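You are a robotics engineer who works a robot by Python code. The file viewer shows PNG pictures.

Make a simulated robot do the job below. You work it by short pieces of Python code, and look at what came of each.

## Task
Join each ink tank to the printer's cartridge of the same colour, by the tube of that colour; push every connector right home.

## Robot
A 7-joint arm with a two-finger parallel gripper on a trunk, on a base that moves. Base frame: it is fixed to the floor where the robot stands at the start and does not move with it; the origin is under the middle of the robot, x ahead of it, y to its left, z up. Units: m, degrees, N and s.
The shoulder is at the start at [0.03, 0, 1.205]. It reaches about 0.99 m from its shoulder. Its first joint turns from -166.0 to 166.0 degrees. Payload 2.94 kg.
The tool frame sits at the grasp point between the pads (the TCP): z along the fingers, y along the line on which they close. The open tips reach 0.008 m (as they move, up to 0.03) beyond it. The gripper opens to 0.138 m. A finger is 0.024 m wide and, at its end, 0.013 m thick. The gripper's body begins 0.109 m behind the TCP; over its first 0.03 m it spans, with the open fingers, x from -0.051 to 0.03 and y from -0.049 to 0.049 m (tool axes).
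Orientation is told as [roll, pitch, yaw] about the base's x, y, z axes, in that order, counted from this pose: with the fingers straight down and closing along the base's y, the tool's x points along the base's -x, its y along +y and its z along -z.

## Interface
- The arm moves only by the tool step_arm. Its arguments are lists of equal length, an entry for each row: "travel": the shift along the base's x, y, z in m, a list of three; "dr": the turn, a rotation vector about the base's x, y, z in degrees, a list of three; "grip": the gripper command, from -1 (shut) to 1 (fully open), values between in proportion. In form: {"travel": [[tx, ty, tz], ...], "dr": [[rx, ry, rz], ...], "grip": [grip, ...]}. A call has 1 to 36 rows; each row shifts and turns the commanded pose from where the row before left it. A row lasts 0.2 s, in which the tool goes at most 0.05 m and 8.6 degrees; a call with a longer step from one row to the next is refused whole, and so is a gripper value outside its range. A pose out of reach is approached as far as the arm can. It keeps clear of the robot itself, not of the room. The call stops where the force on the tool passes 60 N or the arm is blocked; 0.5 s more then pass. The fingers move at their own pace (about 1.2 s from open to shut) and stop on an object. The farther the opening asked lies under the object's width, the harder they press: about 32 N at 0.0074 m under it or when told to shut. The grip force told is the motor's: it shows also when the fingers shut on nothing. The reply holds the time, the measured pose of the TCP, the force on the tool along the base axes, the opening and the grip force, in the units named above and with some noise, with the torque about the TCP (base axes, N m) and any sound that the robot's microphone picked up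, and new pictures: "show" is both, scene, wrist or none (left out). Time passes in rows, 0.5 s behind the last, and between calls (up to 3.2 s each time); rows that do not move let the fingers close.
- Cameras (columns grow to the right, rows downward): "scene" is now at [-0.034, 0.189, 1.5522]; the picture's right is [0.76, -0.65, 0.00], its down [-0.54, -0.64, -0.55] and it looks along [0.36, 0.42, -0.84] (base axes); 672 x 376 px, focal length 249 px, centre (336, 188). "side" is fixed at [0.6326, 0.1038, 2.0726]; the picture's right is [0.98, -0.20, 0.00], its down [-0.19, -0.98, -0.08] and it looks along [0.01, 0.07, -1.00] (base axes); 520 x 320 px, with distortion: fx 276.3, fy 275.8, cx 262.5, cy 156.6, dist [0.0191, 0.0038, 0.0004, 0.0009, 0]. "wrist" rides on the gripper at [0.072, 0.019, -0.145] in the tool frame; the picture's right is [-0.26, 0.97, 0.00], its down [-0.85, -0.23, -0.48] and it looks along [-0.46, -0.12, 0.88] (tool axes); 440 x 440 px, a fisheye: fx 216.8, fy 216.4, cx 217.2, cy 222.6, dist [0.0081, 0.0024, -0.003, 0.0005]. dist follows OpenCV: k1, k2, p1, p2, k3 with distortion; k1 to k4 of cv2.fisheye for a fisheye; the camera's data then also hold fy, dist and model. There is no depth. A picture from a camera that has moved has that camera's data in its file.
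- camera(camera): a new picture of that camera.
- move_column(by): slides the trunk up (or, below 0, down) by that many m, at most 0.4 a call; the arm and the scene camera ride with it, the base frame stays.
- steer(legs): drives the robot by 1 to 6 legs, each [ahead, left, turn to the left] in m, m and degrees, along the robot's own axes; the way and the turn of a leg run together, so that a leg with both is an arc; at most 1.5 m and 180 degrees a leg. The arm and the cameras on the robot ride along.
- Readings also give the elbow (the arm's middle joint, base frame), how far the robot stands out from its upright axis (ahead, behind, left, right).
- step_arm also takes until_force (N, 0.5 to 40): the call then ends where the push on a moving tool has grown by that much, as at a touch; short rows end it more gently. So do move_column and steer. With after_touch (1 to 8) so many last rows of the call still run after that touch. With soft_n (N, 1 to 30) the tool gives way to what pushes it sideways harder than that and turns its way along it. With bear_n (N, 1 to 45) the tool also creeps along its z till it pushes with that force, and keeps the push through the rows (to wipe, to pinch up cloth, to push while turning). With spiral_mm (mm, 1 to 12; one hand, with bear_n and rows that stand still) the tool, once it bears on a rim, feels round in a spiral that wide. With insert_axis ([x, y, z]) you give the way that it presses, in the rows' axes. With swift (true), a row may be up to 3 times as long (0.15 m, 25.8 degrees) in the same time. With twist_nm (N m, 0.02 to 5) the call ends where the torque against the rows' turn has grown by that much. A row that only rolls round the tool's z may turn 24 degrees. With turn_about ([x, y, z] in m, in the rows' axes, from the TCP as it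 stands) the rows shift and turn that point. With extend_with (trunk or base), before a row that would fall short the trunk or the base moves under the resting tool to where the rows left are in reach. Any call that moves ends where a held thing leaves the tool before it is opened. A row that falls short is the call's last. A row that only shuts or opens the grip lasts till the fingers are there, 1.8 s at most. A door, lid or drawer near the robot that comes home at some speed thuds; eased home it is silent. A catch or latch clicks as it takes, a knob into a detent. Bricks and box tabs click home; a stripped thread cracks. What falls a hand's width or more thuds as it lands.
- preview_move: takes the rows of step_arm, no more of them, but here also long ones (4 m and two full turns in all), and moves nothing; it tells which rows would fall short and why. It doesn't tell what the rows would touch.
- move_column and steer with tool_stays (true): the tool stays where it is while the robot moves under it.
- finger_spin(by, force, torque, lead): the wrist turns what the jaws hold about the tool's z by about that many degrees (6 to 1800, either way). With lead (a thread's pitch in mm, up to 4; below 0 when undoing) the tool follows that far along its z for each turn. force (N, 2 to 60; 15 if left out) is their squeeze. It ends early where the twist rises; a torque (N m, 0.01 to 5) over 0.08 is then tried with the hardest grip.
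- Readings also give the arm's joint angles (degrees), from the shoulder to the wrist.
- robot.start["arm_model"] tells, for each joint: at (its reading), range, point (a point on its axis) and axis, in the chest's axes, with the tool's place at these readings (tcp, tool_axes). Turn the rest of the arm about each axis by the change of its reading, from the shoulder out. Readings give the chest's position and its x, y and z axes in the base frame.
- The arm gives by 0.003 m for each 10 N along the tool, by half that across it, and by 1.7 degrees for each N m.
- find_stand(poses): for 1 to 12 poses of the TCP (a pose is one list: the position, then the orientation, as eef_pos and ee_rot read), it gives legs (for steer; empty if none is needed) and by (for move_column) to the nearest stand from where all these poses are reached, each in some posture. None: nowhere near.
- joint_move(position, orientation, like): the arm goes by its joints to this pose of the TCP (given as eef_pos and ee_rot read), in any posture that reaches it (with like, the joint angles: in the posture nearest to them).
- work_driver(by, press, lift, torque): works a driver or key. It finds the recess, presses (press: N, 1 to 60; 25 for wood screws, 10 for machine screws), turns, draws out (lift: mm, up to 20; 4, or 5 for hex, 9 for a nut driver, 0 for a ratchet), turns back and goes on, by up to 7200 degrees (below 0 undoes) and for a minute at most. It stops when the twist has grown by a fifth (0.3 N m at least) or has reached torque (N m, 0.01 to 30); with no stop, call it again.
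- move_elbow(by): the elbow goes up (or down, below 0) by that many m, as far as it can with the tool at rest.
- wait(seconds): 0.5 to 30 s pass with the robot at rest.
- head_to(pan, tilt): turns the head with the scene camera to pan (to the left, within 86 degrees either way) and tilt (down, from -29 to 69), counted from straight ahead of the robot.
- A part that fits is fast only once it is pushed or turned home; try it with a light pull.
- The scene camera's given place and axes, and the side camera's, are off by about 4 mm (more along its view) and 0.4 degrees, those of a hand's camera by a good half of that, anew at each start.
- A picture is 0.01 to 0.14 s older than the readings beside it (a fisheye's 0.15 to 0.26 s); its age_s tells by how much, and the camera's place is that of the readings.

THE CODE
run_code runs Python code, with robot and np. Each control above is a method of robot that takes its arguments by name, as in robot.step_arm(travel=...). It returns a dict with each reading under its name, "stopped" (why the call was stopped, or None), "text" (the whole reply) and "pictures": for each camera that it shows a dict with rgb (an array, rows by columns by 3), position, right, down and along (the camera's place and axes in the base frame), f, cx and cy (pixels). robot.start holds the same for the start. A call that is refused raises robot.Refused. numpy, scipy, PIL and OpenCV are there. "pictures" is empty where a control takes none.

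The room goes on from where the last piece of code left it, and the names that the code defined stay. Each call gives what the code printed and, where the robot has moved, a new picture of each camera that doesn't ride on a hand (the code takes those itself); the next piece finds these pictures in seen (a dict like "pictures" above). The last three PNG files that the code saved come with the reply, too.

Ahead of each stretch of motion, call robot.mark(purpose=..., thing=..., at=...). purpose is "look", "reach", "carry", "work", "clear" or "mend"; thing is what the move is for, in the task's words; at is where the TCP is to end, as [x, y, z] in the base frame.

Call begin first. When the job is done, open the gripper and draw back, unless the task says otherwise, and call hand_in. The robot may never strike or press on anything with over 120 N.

Request:
begin()

```text
The code runs in /workdir/runs/start0.
clock: 0.0
eef_pos: [0.2459, 0.3597, 1.2501]
ee_rot: [-2.6, 1.0, -4.6]
contact_force: [0.6, -0.8, -0.4]
wrist_torque: [-0.04, -0.02, -0.01]
opening: 0.138
grasp_force: 0.0
joint angles: [-54.0, 7.8, 5.8, 93.7, -1.1, 81.2, 64.6]
elbow: [0.077, 0.0677, 1.5579]
trunk travel left (down, up): [-0.425, 0.029]
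robot x, y, heading: [0.001, -0.0021, -0.3]
stands out: [0.301, 0.283, 0.456, 0.283]
chest position: [-0.0003, 0.0004, 1.2052]
chest axes: [[1.0, 0.0, 0.0], [0.0, 1.0, 0.0], [0.0, 0.0, 1.0]]
head pan, tilt: [49.5, 56.7]
at 0 s; pictures: scene, side
```

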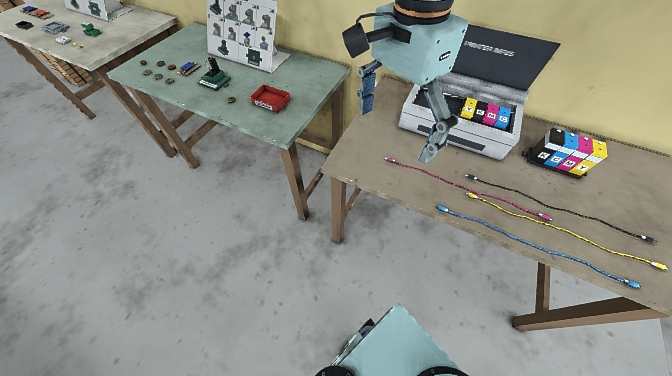

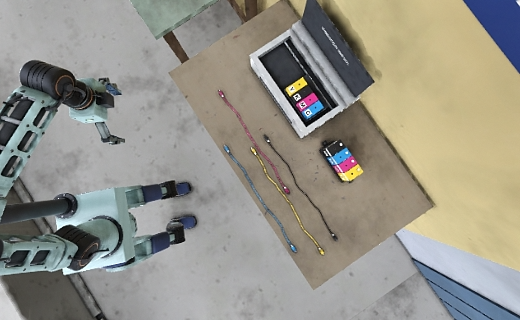

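```python
import numpy as np, cv2, json
from PIL import Image
print(robot.start.keys())
for k,v in robot.start.items():
    if k!='pictures': print(k, v)
for k,p in robot.start['pictures'].items():
    print(k,{a:b for a,b in p.items() if a!='rgb'})
def up(p,name,box=None,s=3):
    im=Image.fromarray(p['rgb'] if isinstance(p,dict) else p)
    if box: im=im.crop(box)
    im=im.resize((int(im.width*s),int(im.height*s)),Image.BICUBIC); im.save(name)
up(robot.start['pictures']['scene'],'a.png',(340,0,672,330),4)
up(robot.start['pictures']['side'],'b.png',(160,0,440,300),4)
```

```text
dict_keys(['stopped', 'text', 'clock', 'eef_pos', 'ee_rot', 'contact_force', 'wrist_torque', 'opening', 'grasp_force', 'joint angles', 'elbow', 'trunk travel left (down, up)', 'robot x, y, heading', 'stands out', 'chest position', 'chest axes', 'head pan, tilt', 'pictures', 'arm_model'])
stopped None
text clock: 0.0
eef_pos: [0.2459, 0.3597, 1.2501]
ee_rot: [-2.6, 1.0, -4.6]
contact_force: [0.6, -0.8, -0.4]
wrist_torque: [-0.04, -0.02, -0.01]
opening: 0.138
grasp_force: 0.0
joint angles: [-54.0, 7.8, 5.8, 93.7, -1.1, 81.2, 64.6]
elbow: [0.077, 0.0677, 1.5579]
trunk travel left (down, up): [-0.425, 0.029]
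robot x, y, heading: [0.001, -0.0021, -0.3]
stands out: [0.301, 0.283, 0.456, 0.283]
chest position: [-0.0003, 0.0004, 1.2052]
chest axes: [[1.0, 0.0, 0.0], [0.0, 1.0, 0.0], [0.0, 0.0, 1.0]]
head pan, tilt: [49.5, 56.7]
clock 0.0
eef_pos [0.2459, 0.3597, 1.2501]
ee_rot [-2.6, 1.0, -4.6]
contact_force [0.6, -0.8, -0.4]
wrist_torque [-0.04, -0.02, -0.01]
opening 0.138
grasp_force 0.0
joint angles [-54.0, 7.8, 5.8, 93.7, -1.1, 81.2, 64.6]
elbow [0.077, 0.0677, 1.5579]
trunk travel left (down, up) [-0.425, 0.029]
robot x, y, heading [0.001, -0.0021, -0.3]
stands out [0.301, 0.283, 0.456, 0.283]
chest position [-0.0003, 0.0004, 1.2052]
chest axes [[1.0, 0.0, 0.0], [0.0, 1.0, 0.0], [0.0, 0.0, 1.0]]
head pan, tilt [49.5, 56.7]
arm_model {'at': [-54.05, 7.83, 5.85, 93.69, -1.13, 81.25, 64.65], 'range': [[-164.0, 164.0], [-84.0, 118.0], [-147.0, 147.0], [2.0, 147.0], [-164.0, 164.0], [-115.0, 115.0], [-172.0, 172.0]], 'point': [[0.03, 0.0, -0.14], [0.03, 0.0, 0.0], [0.0386, 0.0119, 0.107], [0.0758, 0.069, 0.352], [0.1345, 0.1697, 0.3632], [0.2511, 0.3717, 0.3159], [0.2497, 0.3687, 0.2459]], 'axis': [[0.0, 0.0, -1.0], [-0.8095, 0.5871, 0.0], [0.08, 0.1102, 0.9907], [-0.8645, 0.5024, 0.0139], [0.49, 0.8487, -0.199], [-0.8666, 0.499, -0.0055], [-0.019, -0.0439, -0.9989]], 'slides': [False, False, False, False, False, False, False], 'tcp': [0.2459, 0.3598, 0.0442], 'tool_axes': [[-0.9966, 0.0803, 0.0154], [0.0796, 0.9958, -0.0453], [-0.019, -0.0439, -0.9989]]}
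scene {'position': array([-0.034 ,  0.189 ,  1.5522]), 'right': array([ 0.7607, -0.6491,  0.    ]), 'down': array([-0.5426, -0.6358, -0.5489]), 'along': array([ 0.3563,  0.4176, -0.8359]), 'f': 249.1, 'cx': 336.0, 'cy': 188.0, 'age_s': 0.019}
wrist {'position': array([0.1797, 0.3908, 1.3959]), 'right': array([ 0.338 ,  0.9399, -0.0485]), 'down': array([ 0.8366, -0.2764,  0.4729]), 'along': array([ 0.431 , -0.2004, -0.8798]), 'f': 216.8, 'cx': 217.2, 'cy': 222.6, 'fy': 216.4, 'dist': array([ 0.0081,  0.0024, -0.003 ,  0.0005]), 'model': 'fisheye', 'age_s': 0.187}
side {'position': array([0.6326, 0.1038, 2.0726]), 'right': array([ 0.9808, -0.1951,  0.    ]), 'down': array([-0.1946, -0.978 , -0.0757]), 'along': array([ 0.0148,  0.0743, -0.9971]), 'f': 276.3, 'cx': 262.5, 'cy': 156.6, 'fy': 275.8, 'dist': array([0.0191, 0.0038, 0.0004, 0.0009, 0.    ]), 'model': 'radial', 'age_s': 0.046}
at 0 s; pictures: a.png, b.png
```

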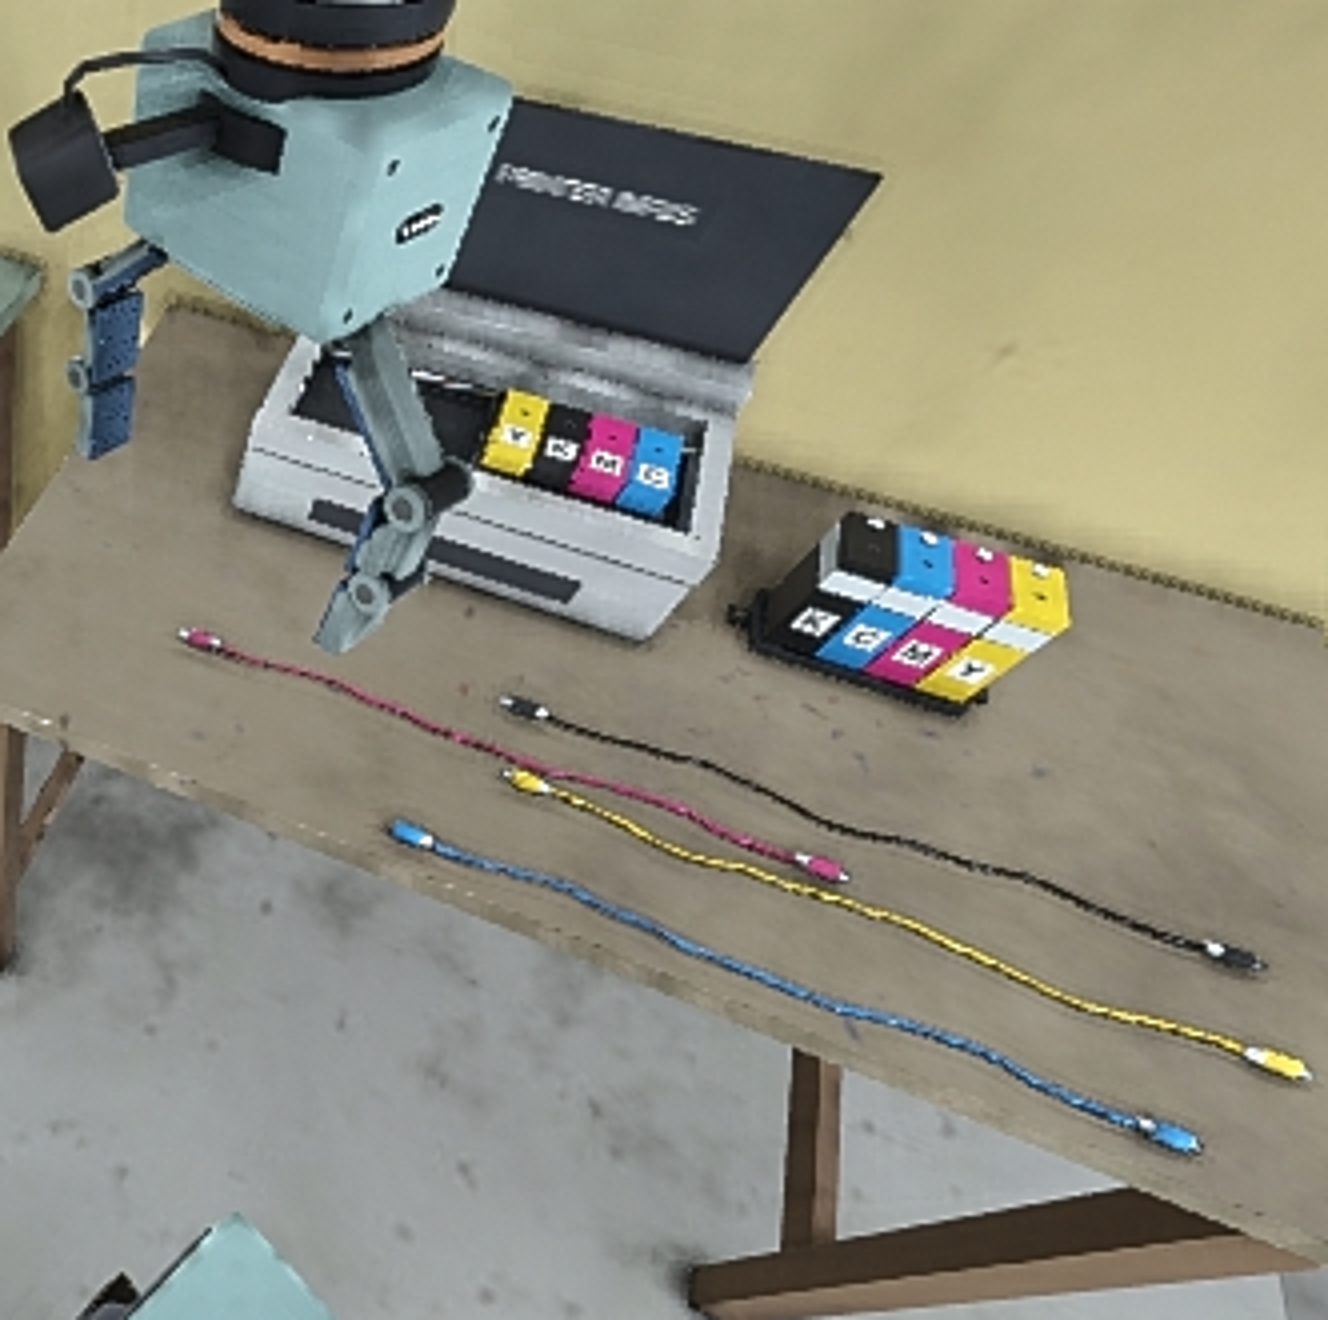

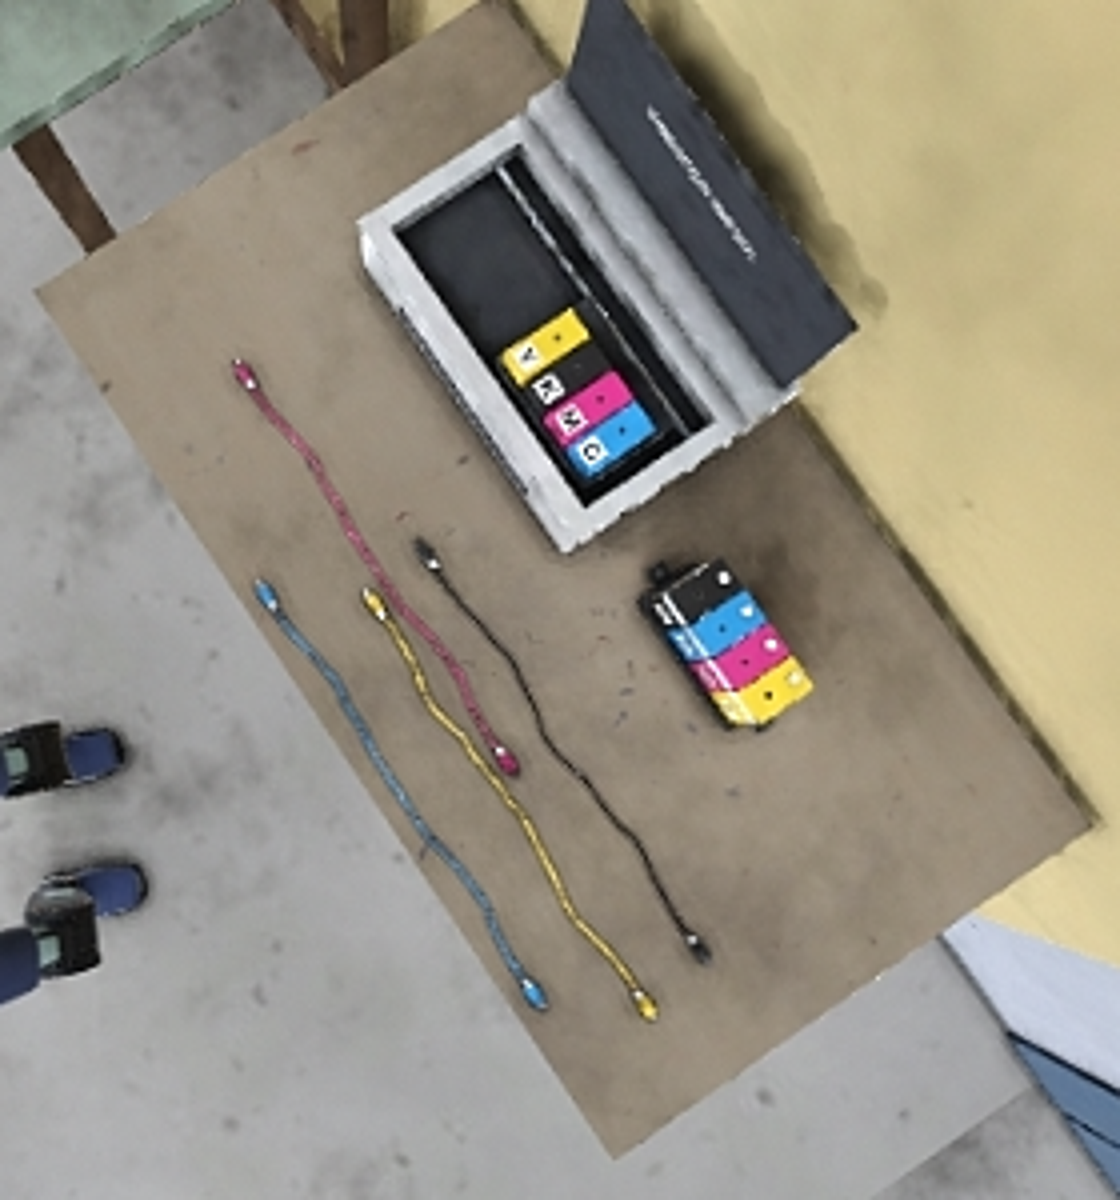

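```python
from scipy.spatial.transform import Rotation as Rot
from scipy.optimize import least_squares
def camR(p): return np.array([p['right'],p['down'],p['along']]).T  # cam->base
def ray(p,u,v):
    fx=p['f']; fy=p.get('fy',fx)
    K=np.array([[fx,0,p['cx']],[0,fy,p['cy']],[0,0,1.]])
    m=p.get('model')
    pt=np.array([[[u,v]]],float)
    if m=='fisheye':
        x=(u-p['cx'])/fx; y=(v-p['cy'])/fy; td=np.hypot(x,y); k=p['dist']; t=td
        for _ in range(15): t=td/(1+k[0]*t**2+k[1]*t**4+k[2]*t**6+k[3]*t**8)
        d=np.array([x/max(td,1e-9)*np.sin(t),y/max(td,1e-9)*np.sin(t),np.cos(t)])
    elif m=='radial':
        x,y=cv2.undistortPoints(pt,K,np.array(p['dist']))[0,0]; d=np.array([x,y,1])
    else: d=np.array([(u-p['cx'])/fx,(v-p['cy'])/fy,1])
    d=camR(p)@d; return np.array(p['position']),d/np.linalg.norm(d)
def proj(p,X):
    X=np.atleast_2d(X); c=(X-p['position'])@camR(p)
    fx=p['f']; fy=p.get('fy',fx); m=p.get('model')
    if m=='fisheye':
        r=np.hypot(c[:,0],c[:,1]); t=np.arctan2(r,c[:,2]); k=p['dist']
        td=t*(1+k[0]*t**2+k[1]*t**4+k[2]*t**6+k[3]*t**8); s=td/np.maximum(r,1e-12)
        x=c[:,0]*s; y=c[:,1]*s
    else:
        x=c[:,0]/c[:,2]; y=c[:,1]/c[:,2]
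        if m=='radial':
            k1,k2,p1,p2,k3=p['dist']; r2=x*x+y*y; g=1+k1*r2+k2*r2*r2+k3*r2**3
            x,y=x*g+2*p1*x*y+p2*(r2+2*x*x), y*g+p1*(r2+2*y*y)+2*p2*x*y
    return np.stack([fx*x+p['cx'],fy*y+p['cy']],1).squeeze()
def onz(p,u,v,z):
    o,d=ray(p,u,v); return o+d*(z-o[2])/d[2]
def tri(obs):
    A=np.zeros((3,3)); b=np.zeros(3); rs=[ray(*o) for o in obs]
    for o,d in rs:
        M=np.eye(3)-np.outer(d,d); A+=M; b+=M@o
    X=np.linalg.solve(A,b)
    return X,[np.linalg.norm((np.eye(3)-np.outer(d,d))@(X-o)) for o,d in rs]
def grab(cam,n=6):
    ps=[robot.camera(camera=cam)['pictures'][cam] for _ in range(n)]
    p=dict(ps[-1]); p['rgb']=np.clip(np.mean([q['rgb'].astype(float) for q in ps],0)+.5,0,255).astype(np.uint8)
    for k in ('position','right','down','along'): p[k]=np.mean([q[k] for q in ps],0)
    return p
from PIL import ImageDraw
def zoom(p,name,box,s=8,grid=10,marks=None,gamma=1.0):
    rgb=p['rgb'] if isinstance(p,dict) else p
    if gamma!=1: rgb=(255*(rgb/255.)**gamma).astype(np.uint8)
    box=[int(b) for b in box]
    im=Image.fromarray(rgb).crop(box); im=im.resize((im.width*s,im.height*s),Image.BICUBIC)
    d=ImageDraw.Draw(im)
    if grid:
        for u in range((box[0]//grid+1)*grid,box[2],grid):
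            x=(u-box[0]+.5)*s; d.line([(x,0),(x,8)],fill=(255,0,0)); d.text((x+2,8),str(u),fill=(255,0,0))
        for v in range((box[1]//grid+1)*grid,box[3],grid):
            y=(v-box[1]+.5)*s; d.line([(0,y),(8,y)],fill=(255,0,0)); d.text((10,y-4),str(v),fill=(255,0,0))
    if marks is not None:
        for u,v in np.atleast_2d(marks):
            x=(u-box[0]+.5)*s; y=(v-box[1]+.5)*s
            d.line([(x-5,y),(x+5,y)],fill=(0,255,0)); d.line([(x,y-5),(x,y+5)],fill=(0,255,0))
    if name: im.save(name)
    return im
S0=grab('scene',8); D0=grab('side',8); W0=grab('wrist',4)
zoom(S0,'a.png',(450,85,620,185),8)
zoom(D0,'b.png',(270,65,380,195),9)
up(W0,'c.png',None,2.5)
print(W0['position'],S0['position'],D0['position'])
```

```text
[0.1797 0.3908 1.3959] [-0.034   0.189   1.5522] [0.6326 0.1038 2.0726]
at 0 s; pictures: a.png, b.png, c.png
```

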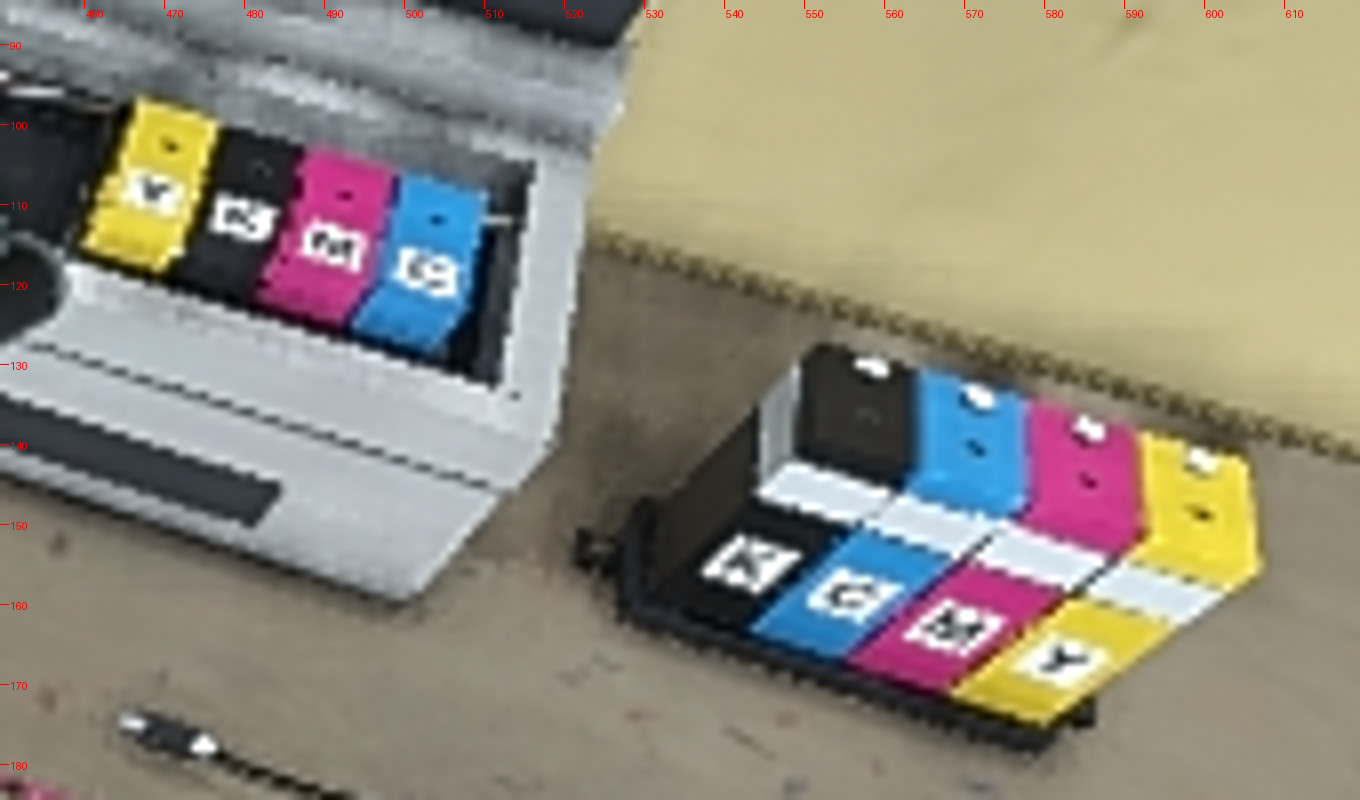

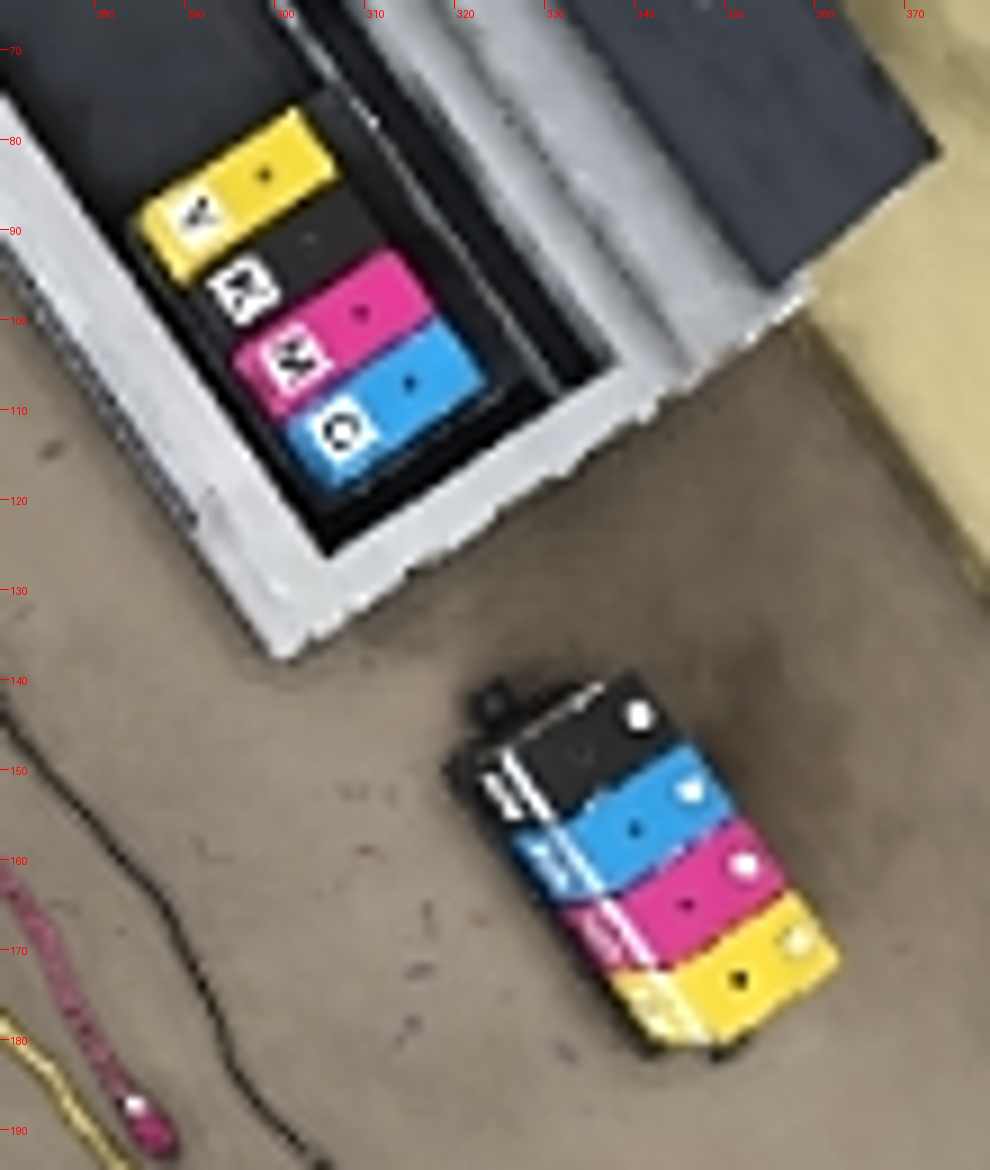

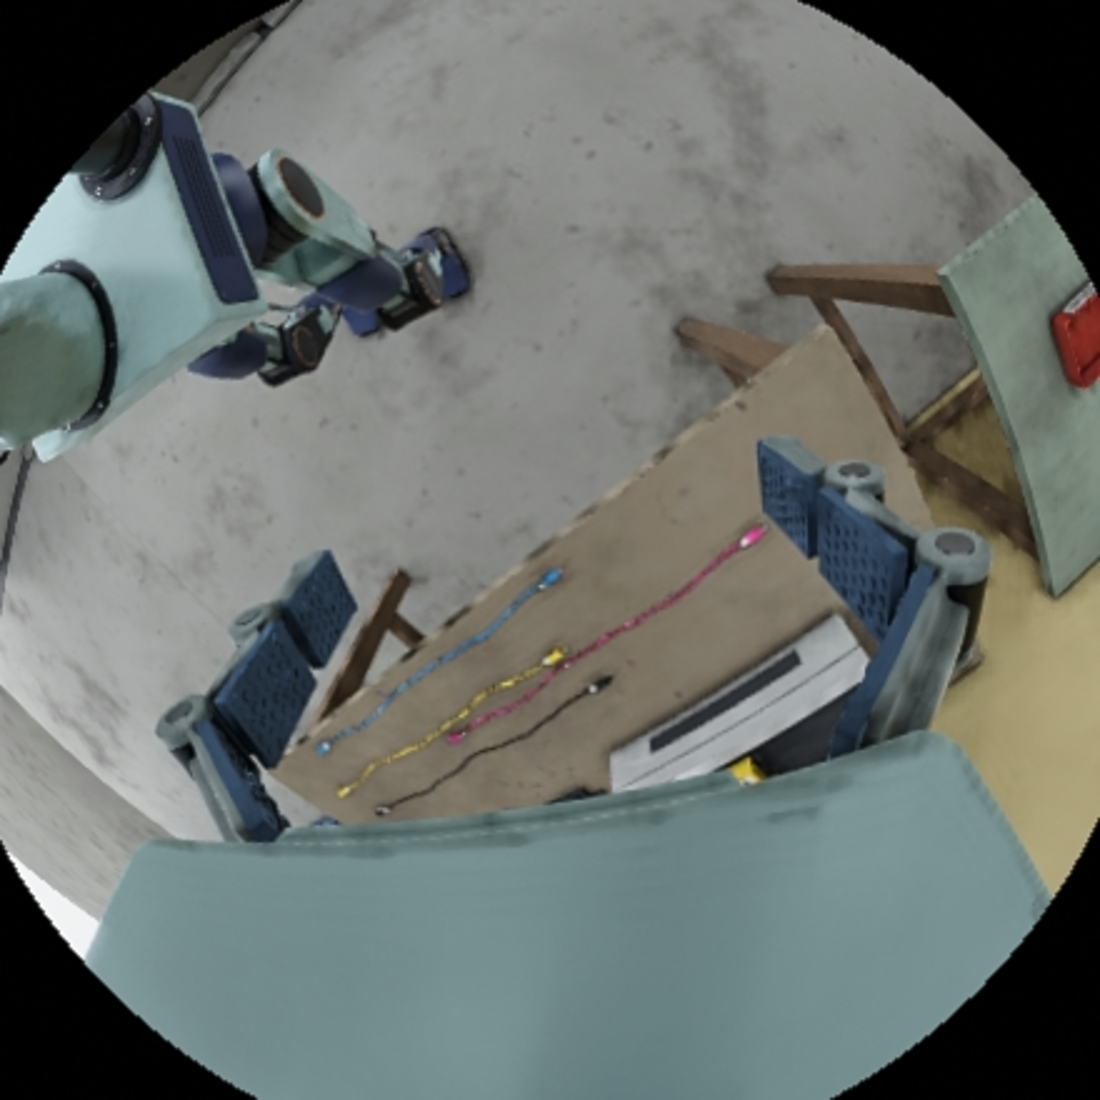

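```python
def px(box,s,x,y): return (box[0]+x/s-.5, box[1]+y/s-.5)
bs=(450,85); bd=(270,65)
hs={'cY':((170,146),(264,175)),'cK':((260,169),(310,238)),'cM':((345,194),(361,313)),'cC':((437,219),(409,384)),
 'tK':((868,416),(582,755)),'tC':((977,447),(634,830)),'tM':((1089,481),(686,904)),'tY':((1202,513),(739,979))}
H0={}
for k,(a,b) in hs.items():
    X,r=tri([(S0,*px(bs,8,*a)),(D0,*px(bd,9,*b))]); H0[k]=X; print(k,X.round(4),np.round(r,4))
zoom(S0,'a.png',(375,145,565,235),7)
zoom(S0,'b.png',(520,195,672,305),8)
zoom(D0,'c.png',(205,80,350,265),7)
```

```text
cY [0.8569 0.4553 0.9469] [0.0009 0.0009]
cK [0.8711 0.4196 0.9493] [0.0025 0.0025]
cM [0.8872 0.3831 0.9475] [0.0005 0.0005]
cC [0.9017 0.3463 0.9485] [0.0002 0.0002]
tK [0.9466 0.1641 0.9343] [0.0002 0.0002]
tC [0.9624 0.1258 0.9348] [0. 0.]
tM [0.9783 0.0876 0.9345] [0.0005 0.0005]
tY [0.9943 0.0498 0.9347] [0.0002 0.0002]
at 0 s; pictures: a.png, b.png, c.png
```

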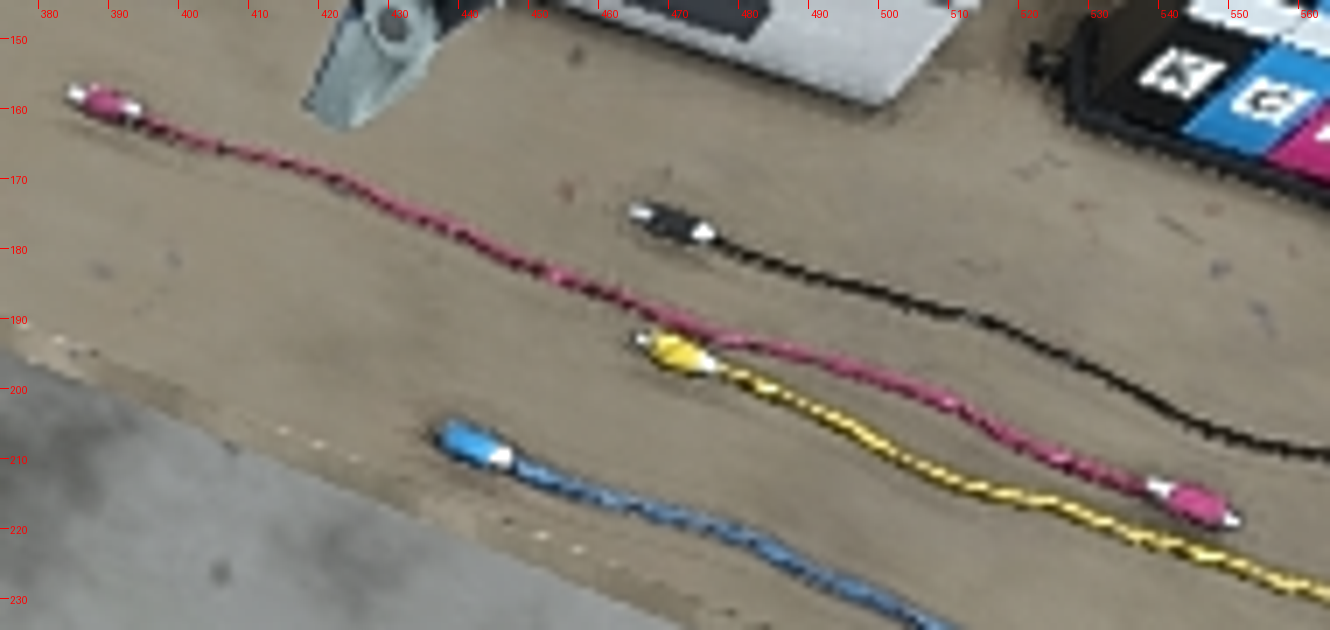

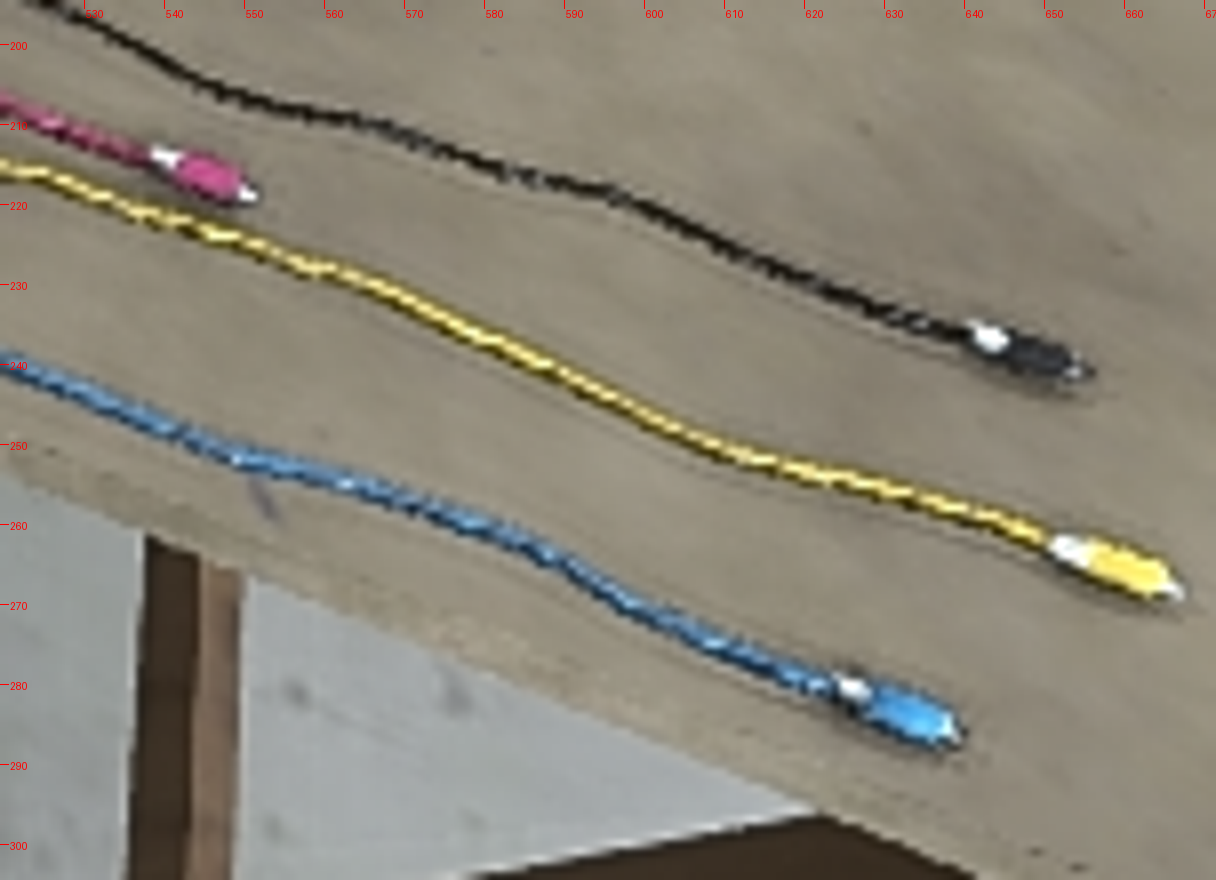

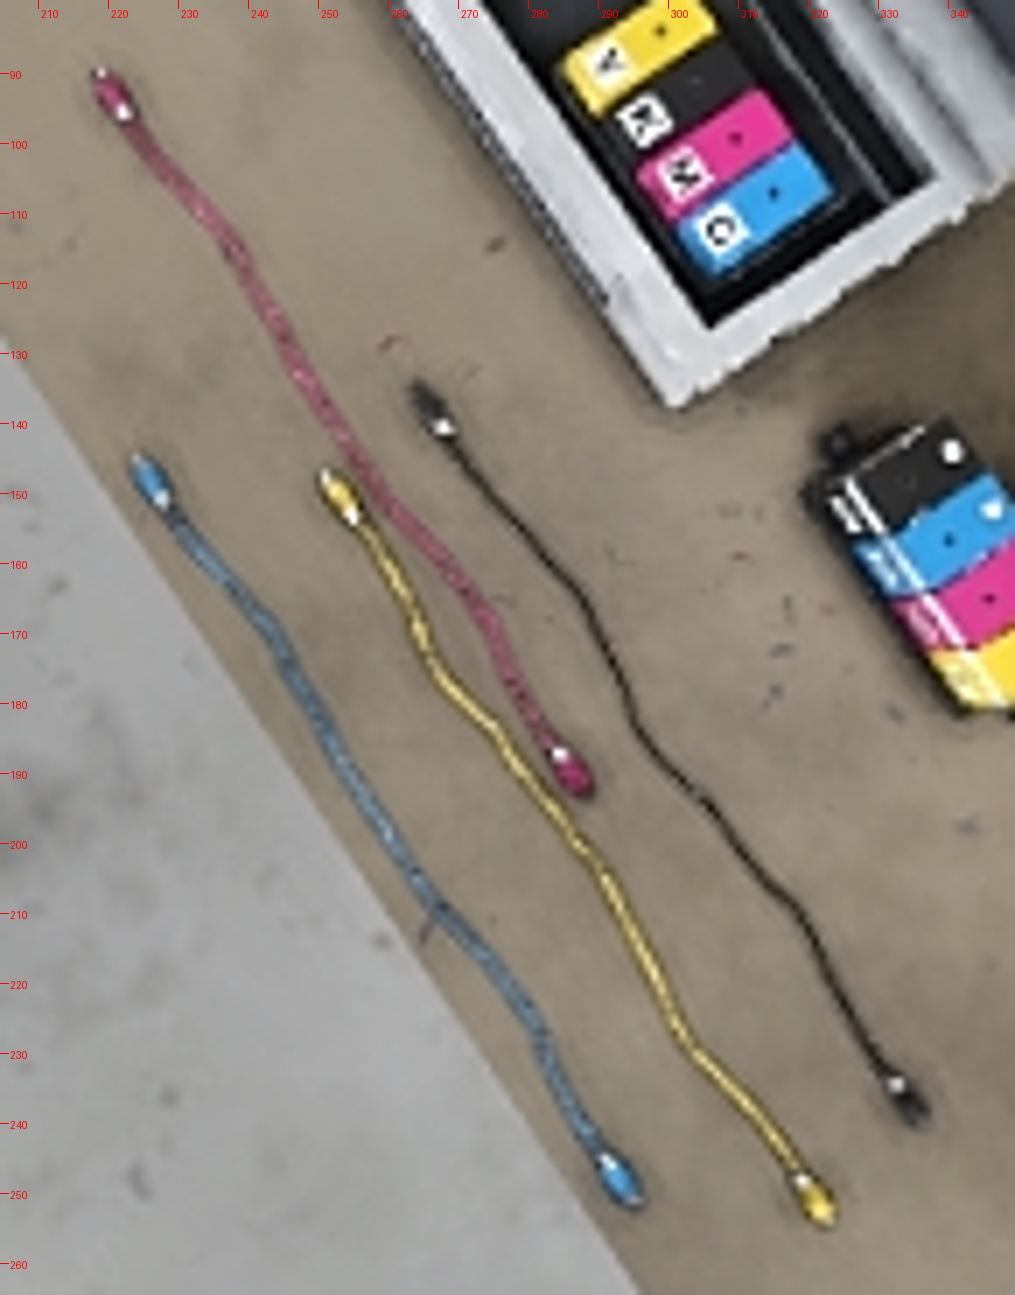

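```python
A_=lambda x,y:px((375,145),7,x,y); B_=lambda x,y:px((520,195),8,x,y); C_=lambda x,y:px((205,80),7,x,y)
con={ # tip end, body centre, collar
'ML':([A_(68,91),A_(103,101),A_(133,109)],[C_(97,68),C_(111,92),C_(124,113)]),
'KL':([A_(630,210),A_(672,221),A_(703,232)],[C_(417,382),C_(430,406),C_(444,428)]),
'YL':([A_(634,337),A_(677,352),A_(707,363)],[C_(323,468),C_(339,492),C_(352,515)]),
'CL':([A_(428,430),A_(467,442),A_(500,456)],[C_(136,453),C_(150,478),C_(162,499)]),
'MR':([B_(258,197),B_(210,176),B_(166,157)],[C_(590,800),C_(574,777),C_(559,754)]),
'KR':([B_(1094,374),B_(1036,355),B_(989,337)],[C_(925,1127),C_(909,1105),C_(895,1084)]),
'YR':([B_(1185,595),B_(1122,569),B_(1070,549)],[C_(831,1227),C_(817,1202),C_(803,1181)]),
'CR':([B_(965,738),B_(907,714),B_(852,688)],[C_(638,1207),C_(622,1184),C_(607,1162)])}
C0={}
for k,(a,b) in con.items():
    P=[tri([(S0,*u),(D0,*v)]) for u,v in zip(a,b)]
    C0[k]=np.array([p[0] for p in P]); d=C0[k][0]-C0[k][2]
    print(k,C0[k].round(4).tolist(),[round(p[1][0],4) for p in P],'len',np.linalg.norm(d).round(4),'dir',np.degrees(np.arctan2(d[1],d[0])).round(1))
for c in 'MKYC': print(c,np.linalg.norm(C0[c+'L'][2]-C0[c+'R'][2]))
E=lambda x,y:px((340,0),4,x,y); F=lambda x,y:px((160,0),4,x,y)
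for n,a,b in [('lid R top',E(882,176),F(858,326)),('lid R hinge',E(748,362),F(785,387)),('cav FR',E(691,533),F(586,506)),('prn FR top',E(703,575),F(565,551)),('cav FL',E(293,412),F(394,233)),('cav BR',E(705,421),F(712,420))]:
    print(n,tri([(S0,*a),(D0,*b)]))
for n,b in [('tbl',F(37,291)),('tbl',F(614,1160)),('tbl',F(1096,826)),('tbl',F(490,0))]:
    print(n,onz(D0,*b,0.80))
```

```text
ML [[0.5118, 0.5443, 0.8163], [0.5182, 0.5252, 0.8202], [0.5242, 0.5091, 0.8231]] [np.float64(0.0012), np.float64(0.0012), np.float64(0.0008)] len 0.0379 dir 109.4
KL [[0.6786, 0.2973, 0.814], [0.6836, 0.2787, 0.8198], [0.6898, 0.2635, 0.8195]] [np.float64(0.0009), np.float64(0.0014), np.float64(0.0006)] len 0.036 dir 108.3
YL [[0.6072, 0.2514, 0.8197], [0.6144, 0.2331, 0.8214], [0.6198, 0.2184, 0.8214]] [np.float64(0.0023), np.float64(0.003), np.float64(0.0013)] len 0.0354 dir 110.9
CL [[0.4892, 0.2856, 0.8157], [0.4955, 0.2681, 0.8191], [0.5006, 0.2531, 0.8198]] [np.float64(0.0022), np.float64(0.0013), np.float64(0.0012)] len 0.0347 dir 109.4
MR [[0.7342, 0.0083, 0.8188], [0.7271, 0.0253, 0.8205], [0.7205, 0.0415, 0.822]] [np.float64(0.0009), np.float64(0.0005), np.float64(0.0006)] len 0.0361 dir -67.5
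KR [[0.8995, -0.2334, 0.8218], [0.893, -0.2178, 0.8207], [0.887, -0.2033, 0.8213]] [np.float64(0.0011), np.float64(0.0004), np.float64(0.0005)] len 0.0326 dir -67.5
YR [[0.8287, -0.2826, 0.8187], [0.8236, -0.2659, 0.8178], [0.8178, -0.2514, 0.8178]] [np.float64(0.0006), np.float64(0.0003), np.float64(0.0002)] len 0.0331 dir -70.6
CR [[0.7121, -0.2475, 0.8176], [0.7051, -0.2314, 0.8184], [0.6986, -0.2153, 0.8201]] [np.float64(0.0006), np.float64(0.0005), np.float64(0.0)] len 0.035 dir -67.3
M 0.5071993885705406
K 0.5067966202064416
Y 0.5097784693115501
C 0.5084978094796055
lid R top (array([1.07919536, 0.35682961, 1.12737428]), [np.float64(0.0013225538003453058), np.float64(0.0013225538003453065)])
lid R hinge (array([1.07292658, 0.35506785, 0.95651703]), [np.float64(0.0013937381186002041), np.float64(0.0013937381186000931)])
cav FR (array([0.85314117, 0.27778739, 0.92825205]), [np.float64(0.0019674985043953647), np.float64(0.001967498504395296)])
prn FR top (array([0.82339406, 0.2414622 , 0.92037466]), [np.float64(0.0030021068603022206), np.float64(0.0030021068603023355)])
cav FL (array([0.71309231, 0.60774037, 0.92947674]), [np.float64(0.00036037679285166386), np.float64(0.00036037679285133995)])
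cav BR (array([1.00083193, 0.34296093, 0.93079752]), [np.float64(3.9261858788547934e-05), np.float64(3.9261858788529563e-05)])
tbl [0.29583832 0.67676403 0.8       ]
tbl [ 0.75522659 -0.42509965  0.8       ]
tbl [ 1.36449426 -0.17145282  0.8       ]
tbl [0.89063222 0.92318229 0.8       ]
at 0 s; pictures: none, as the robot has not moved
```

```python
AM=robot.start['arm_model']
q0=np.array(AM['at']); JP=np.array(AM['point']); JA=np.array(AM['axis']); JA/=np.linalg.norm(JA,axis=1)[:,None]; JR=np.array(AM['range'])
T0=np.array(AM['tcp']); R0=np.array(AM['tool_axes']).T
U_,_,V_=np.linalg.svd(R0); R0=U_@V_
RB=np.diag([-1.,1,-1])
def rpy2R(r): return Rot.from_euler('xyz',r,degrees=True).as_matrix()@RB
def R2rpy(R): return Rot.from_matrix(R@RB.T).as_euler('xyz',degrees=True)
print(rpy2R([-2.6,1.0,-4.6]).round(3),R0.round(3))
def fk(q):
    R=np.eye(3); t=np.zeros(3); pts=[];ax=[]
    for i in range(7):
        pts.append(R@JP[i]+t); ax.append(R@JA[i])
        Ri=Rot.from_rotvec(JA[i]*np.radians(q[i]-q0[i])).as_matrix()
        t=t+R@(JP[i]-Ri@JP[i]); R=R@Ri
    return R@T0+t,R@R0,np.array(pts),np.array(ax)
def ik(p,R,q,it=60,k0=0.05):
    q=np.array(q,float)
    for _ in range(it):
        t,Rc,pts,ax=fk(q)
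        e=np.r_[p-t,0.3*Rot.from_matrix(R@Rc.T).as_rotvec()]
        J=np.vstack([np.cross(ax,t-pts).T,0.3*ax.T])
        Ji=J.T@np.linalg.inv(J@J.T+1e-4*np.eye(6))
        dq=Ji@e+(np.eye(7)-Ji@J)@(-k0*np.radians([0,0,q[2],0,0,0,0]))
        q=np.clip(q+np.degrees(np.clip(dq,-.3,.3)),JR[:,0],JR[:,1])
        if np.linalg.norm(e)<2e-4 and _>3: break
    return q,np.linalg.norm(e),np.linalg.svd(J)[1][-1]
ang=np.radians(22.7); U=np.array([np.cos(ang),np.sin(ang),0]); V=np.array([-np.sin(ang),np.cos(ang),0]); Z=np.array([0,0,1.])
TB=np.array([U,V,Z]).T
def uv(X): return np.asarray(X)@TB
def xy(u,v,z): return TB@np.array([u,v,z])
for k in H0: print(k,uv(H0[k]).round(3))
for k in C0: print(k,uv(C0[k][1]).round(3))
def Rgrip(a,upv,th,s=1):
    # a: connector axis to its tip; upv: side on which the hand stands; s=1 camera on the tip side
    th=np.radians(th); z=-np.cos(th)*upv+np.sin(th)*a; x=s*(np.cos(th)*a+np.sin(th)*upv)
    return np.array([x,np.cross(z,x),z]).T
from scipy.spatial.transform import Slerp
def track(q,poses,n=10):
    out=[]; p,R,_,_=fk(q)
    for name,p1,R1 in poses:
        sl=Slerp([0,1],Rot.from_matrix([R,R1])); ms=9; me=0; tr=0
        for s in np.linspace(0,1,n+1)[1:]:
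            qn,e,sv=ik(p+(p1-p)*s,sl(s).as_matrix(),q); tr+=np.abs(qn-q).max(); q=qn; ms=min(ms,sv); me=max(me,e)
        out.append((name,q.round(0).tolist(),round(me,4),round(ms,3),round(tr))); p,R=p1,R1
    return out
eu,ev,ez=np.eye(3)
def seq(st,th,s,side):
    P=[]
    for c in 'KMCY':
        for e,a,h in (('R',-ev,'t'),('L',ev,'c')):
            R=Rgrip(a,ez,th,s); P.append((c+e,uv(C0[c+e][1])-0.025*R[:,2]-st,R))
            R=Rgrip(-ez,a if side else -eu,th,s); P.append((h+c,uv(H0[h+c])+0.03*ez-0.025*R[:,2]-st,R))
    return P
for th,s,side in ((45,1,0),(45,1,1),(20,-1,0)):
    print(th,s,side)
    for o in track(q0,seq(np.array([0.2,-0.15,1.205]),th,s,side))[:8]: print(o)
```

```text
[[-0.997  0.079 -0.021]
 [ 0.08   0.996 -0.044]
 [ 0.017 -0.045 -0.999]] [[-0.997  0.08  -0.019]
 [ 0.08   0.996 -0.044]
 [ 0.015 -0.045 -0.999]]
cY [0.966 0.089 0.947]
cK [0.966 0.051 0.949]
cM [0.966 0.011 0.947]
cC [ 0.965 -0.029  0.949]
tK [ 0.937 -0.214  0.934]
tC [ 0.936 -0.255  0.935]
tM [ 0.936 -0.297  0.934]
tY [ 0.937 -0.338  0.935]
ML [0.681 0.285 0.82 ]
KL [ 0.738 -0.007  0.82 ]
YL [ 0.657 -0.022  0.821]
CL [0.561 0.056 0.819]
MR [ 0.681 -0.257  0.821]
KR [ 0.74  -0.546  0.821]
YR [ 0.657 -0.563  0.818]
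CR [ 0.561 -0.486  0.818]
45 1 0
('KR', [8.0, 68.0, -17.0, 85.0, -62.0, 32.0, -49.0], np.float64(0.0), np.float64(0.075), 128)
('tK', [15.0, 44.0, 10.0, 102.0, -3.0, -10.0, -8.0], np.float64(0.0), np.float64(0.076), 68)
('KL', [15.0, 64.0, 11.0, 92.0, 52.0, 47.0, 36.0], np.float64(0.0), np.float64(0.077), 65)
('cK', [-38.0, 52.0, -26.0, 87.0, 2.0, 3.0, 27.0], np.float64(0.0), np.float64(0.089), 57)
('MR', [-22.0, 61.0, -11.0, 103.0, -53.0, 44.0, -27.0], np.float64(0.0), np.float64(0.088), 66)
('tM', [32.0, 47.0, 21.0, 98.0, -11.0, -6.0, -12.0], np.float64(0.0), np.float64(0.077), 58)
('ML', [-7.0, 67.0, 26.0, 94.0, 68.0, 21.0, 40.0], np.float64(0.0), np.float64(0.055), 87)
('cM', [-32.0, 50.0, -22.0, 90.0, -0.0, 0.0, 24.0], np.float64(0.0), np.float64(0.067), 75)
45 1 1
('KR', [8.0, 68.0, -17.0, 85.0, -62.0, 32.0, -49.0], np.float64(0.0), np.float64(0.075), 128)
('tK', [20.0, 87.0, 2.0, 7.0, 34.0, 95.0, -107.0], np.float64(0.1983), np.float64(0.008), 120)
('KL', [58.0, 118.0, 94.0, 94.0, -83.0, 69.0, -172.0], np.float64(0.4877), np.float64(0.017), 224)
('cK', [-27.0, 89.0, 34.0, 10.0, -85.0, 112.0, -172.0], np.float64(0.4357), np.float64(0.013), 123)
('MR', [-25.0, 61.0, -15.0, 103.0, -48.0, 42.0, -30.0], np.float64(0.3102), np.float64(0.005), 177)
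('tM', [40.0, 81.0, 11.0, 22.0, 20.0, 88.0, -123.0], np.float64(0.1852), np.float64(0.011), 148)
('ML', [21.0, 103.0, 75.0, 94.0, -87.0, 34.0, -172.0], np.float64(0.1693), np.float64(0.003), 177)
('cM', [-34.0, 95.0, 37.0, 11.0, -79.0, 112.0, -172.0], np.float64(0.3625), np.float64(0.032), 122)
20 -1 0
('KR', [19.0, 64.0, -18.0, 77.0, -4.0, 31.0, 67.0], np.float64(0.0), np.float64(0.093), 112)
('tK', [63.0, 94.0, 71.0, 112.0, 2.0, -49.0, 94.0], np.float64(0.0), np.float64(0.07), 106)
('KL', [36.0, 77.0, 60.0, 97.0, 118.0, -44.0, 134.0], np.float64(0.0001), np.float64(0.096), 116)
('cK', [-20.0, 56.0, 5.0, 99.0, 31.0, -49.0, 163.0], np.float64(0.0001), np.float64(0.06), 101)
('MR', [-2.0, 49.0, -4.0, 110.0, -41.0, 27.0, 128.0], np.float64(0.0), np.float64(0.072), 82)
('tM', [50.0, 63.0, 38.0, 108.0, -18.0, -43.0, 151.0], np.float64(0.0), np.float64(0.076), 81)
('ML', [-11.0, 67.0, 39.0, 85.0, 141.0, -29.0, 149.0], np.float64(0.0), np.float64(0.063), 160)
('cM', [-22.0, 55.0, -3.0, 102.0, 25.0, -47.0, 172.0], np.float64(0.0002), np.float64(0.041), 125)
at 0 s; pictures: none, as the robot has not moved
```

```python
st=robot.start; Rt=rpy2R(st['ee_rot']); pt=np.array(st['eef_pos'])
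mk=[pt+Rt@np.array([x,y,z]) for x in(-.012,.012) for y in(-.069,.069) for z in (0.008,-0.02)]
zoom(S0,'a.png',(335,40,475,170),8,marks=proj(S0,mk))
zoom(W0,'b.png',(280,160,410,310),7,marks=proj(W0,mk))
zoom(W0,'c.png',(50,205,180,345),7,marks=proj(W0,mk))
```

```text
at 0 s; pictures: a.png, b.png, c.png
```

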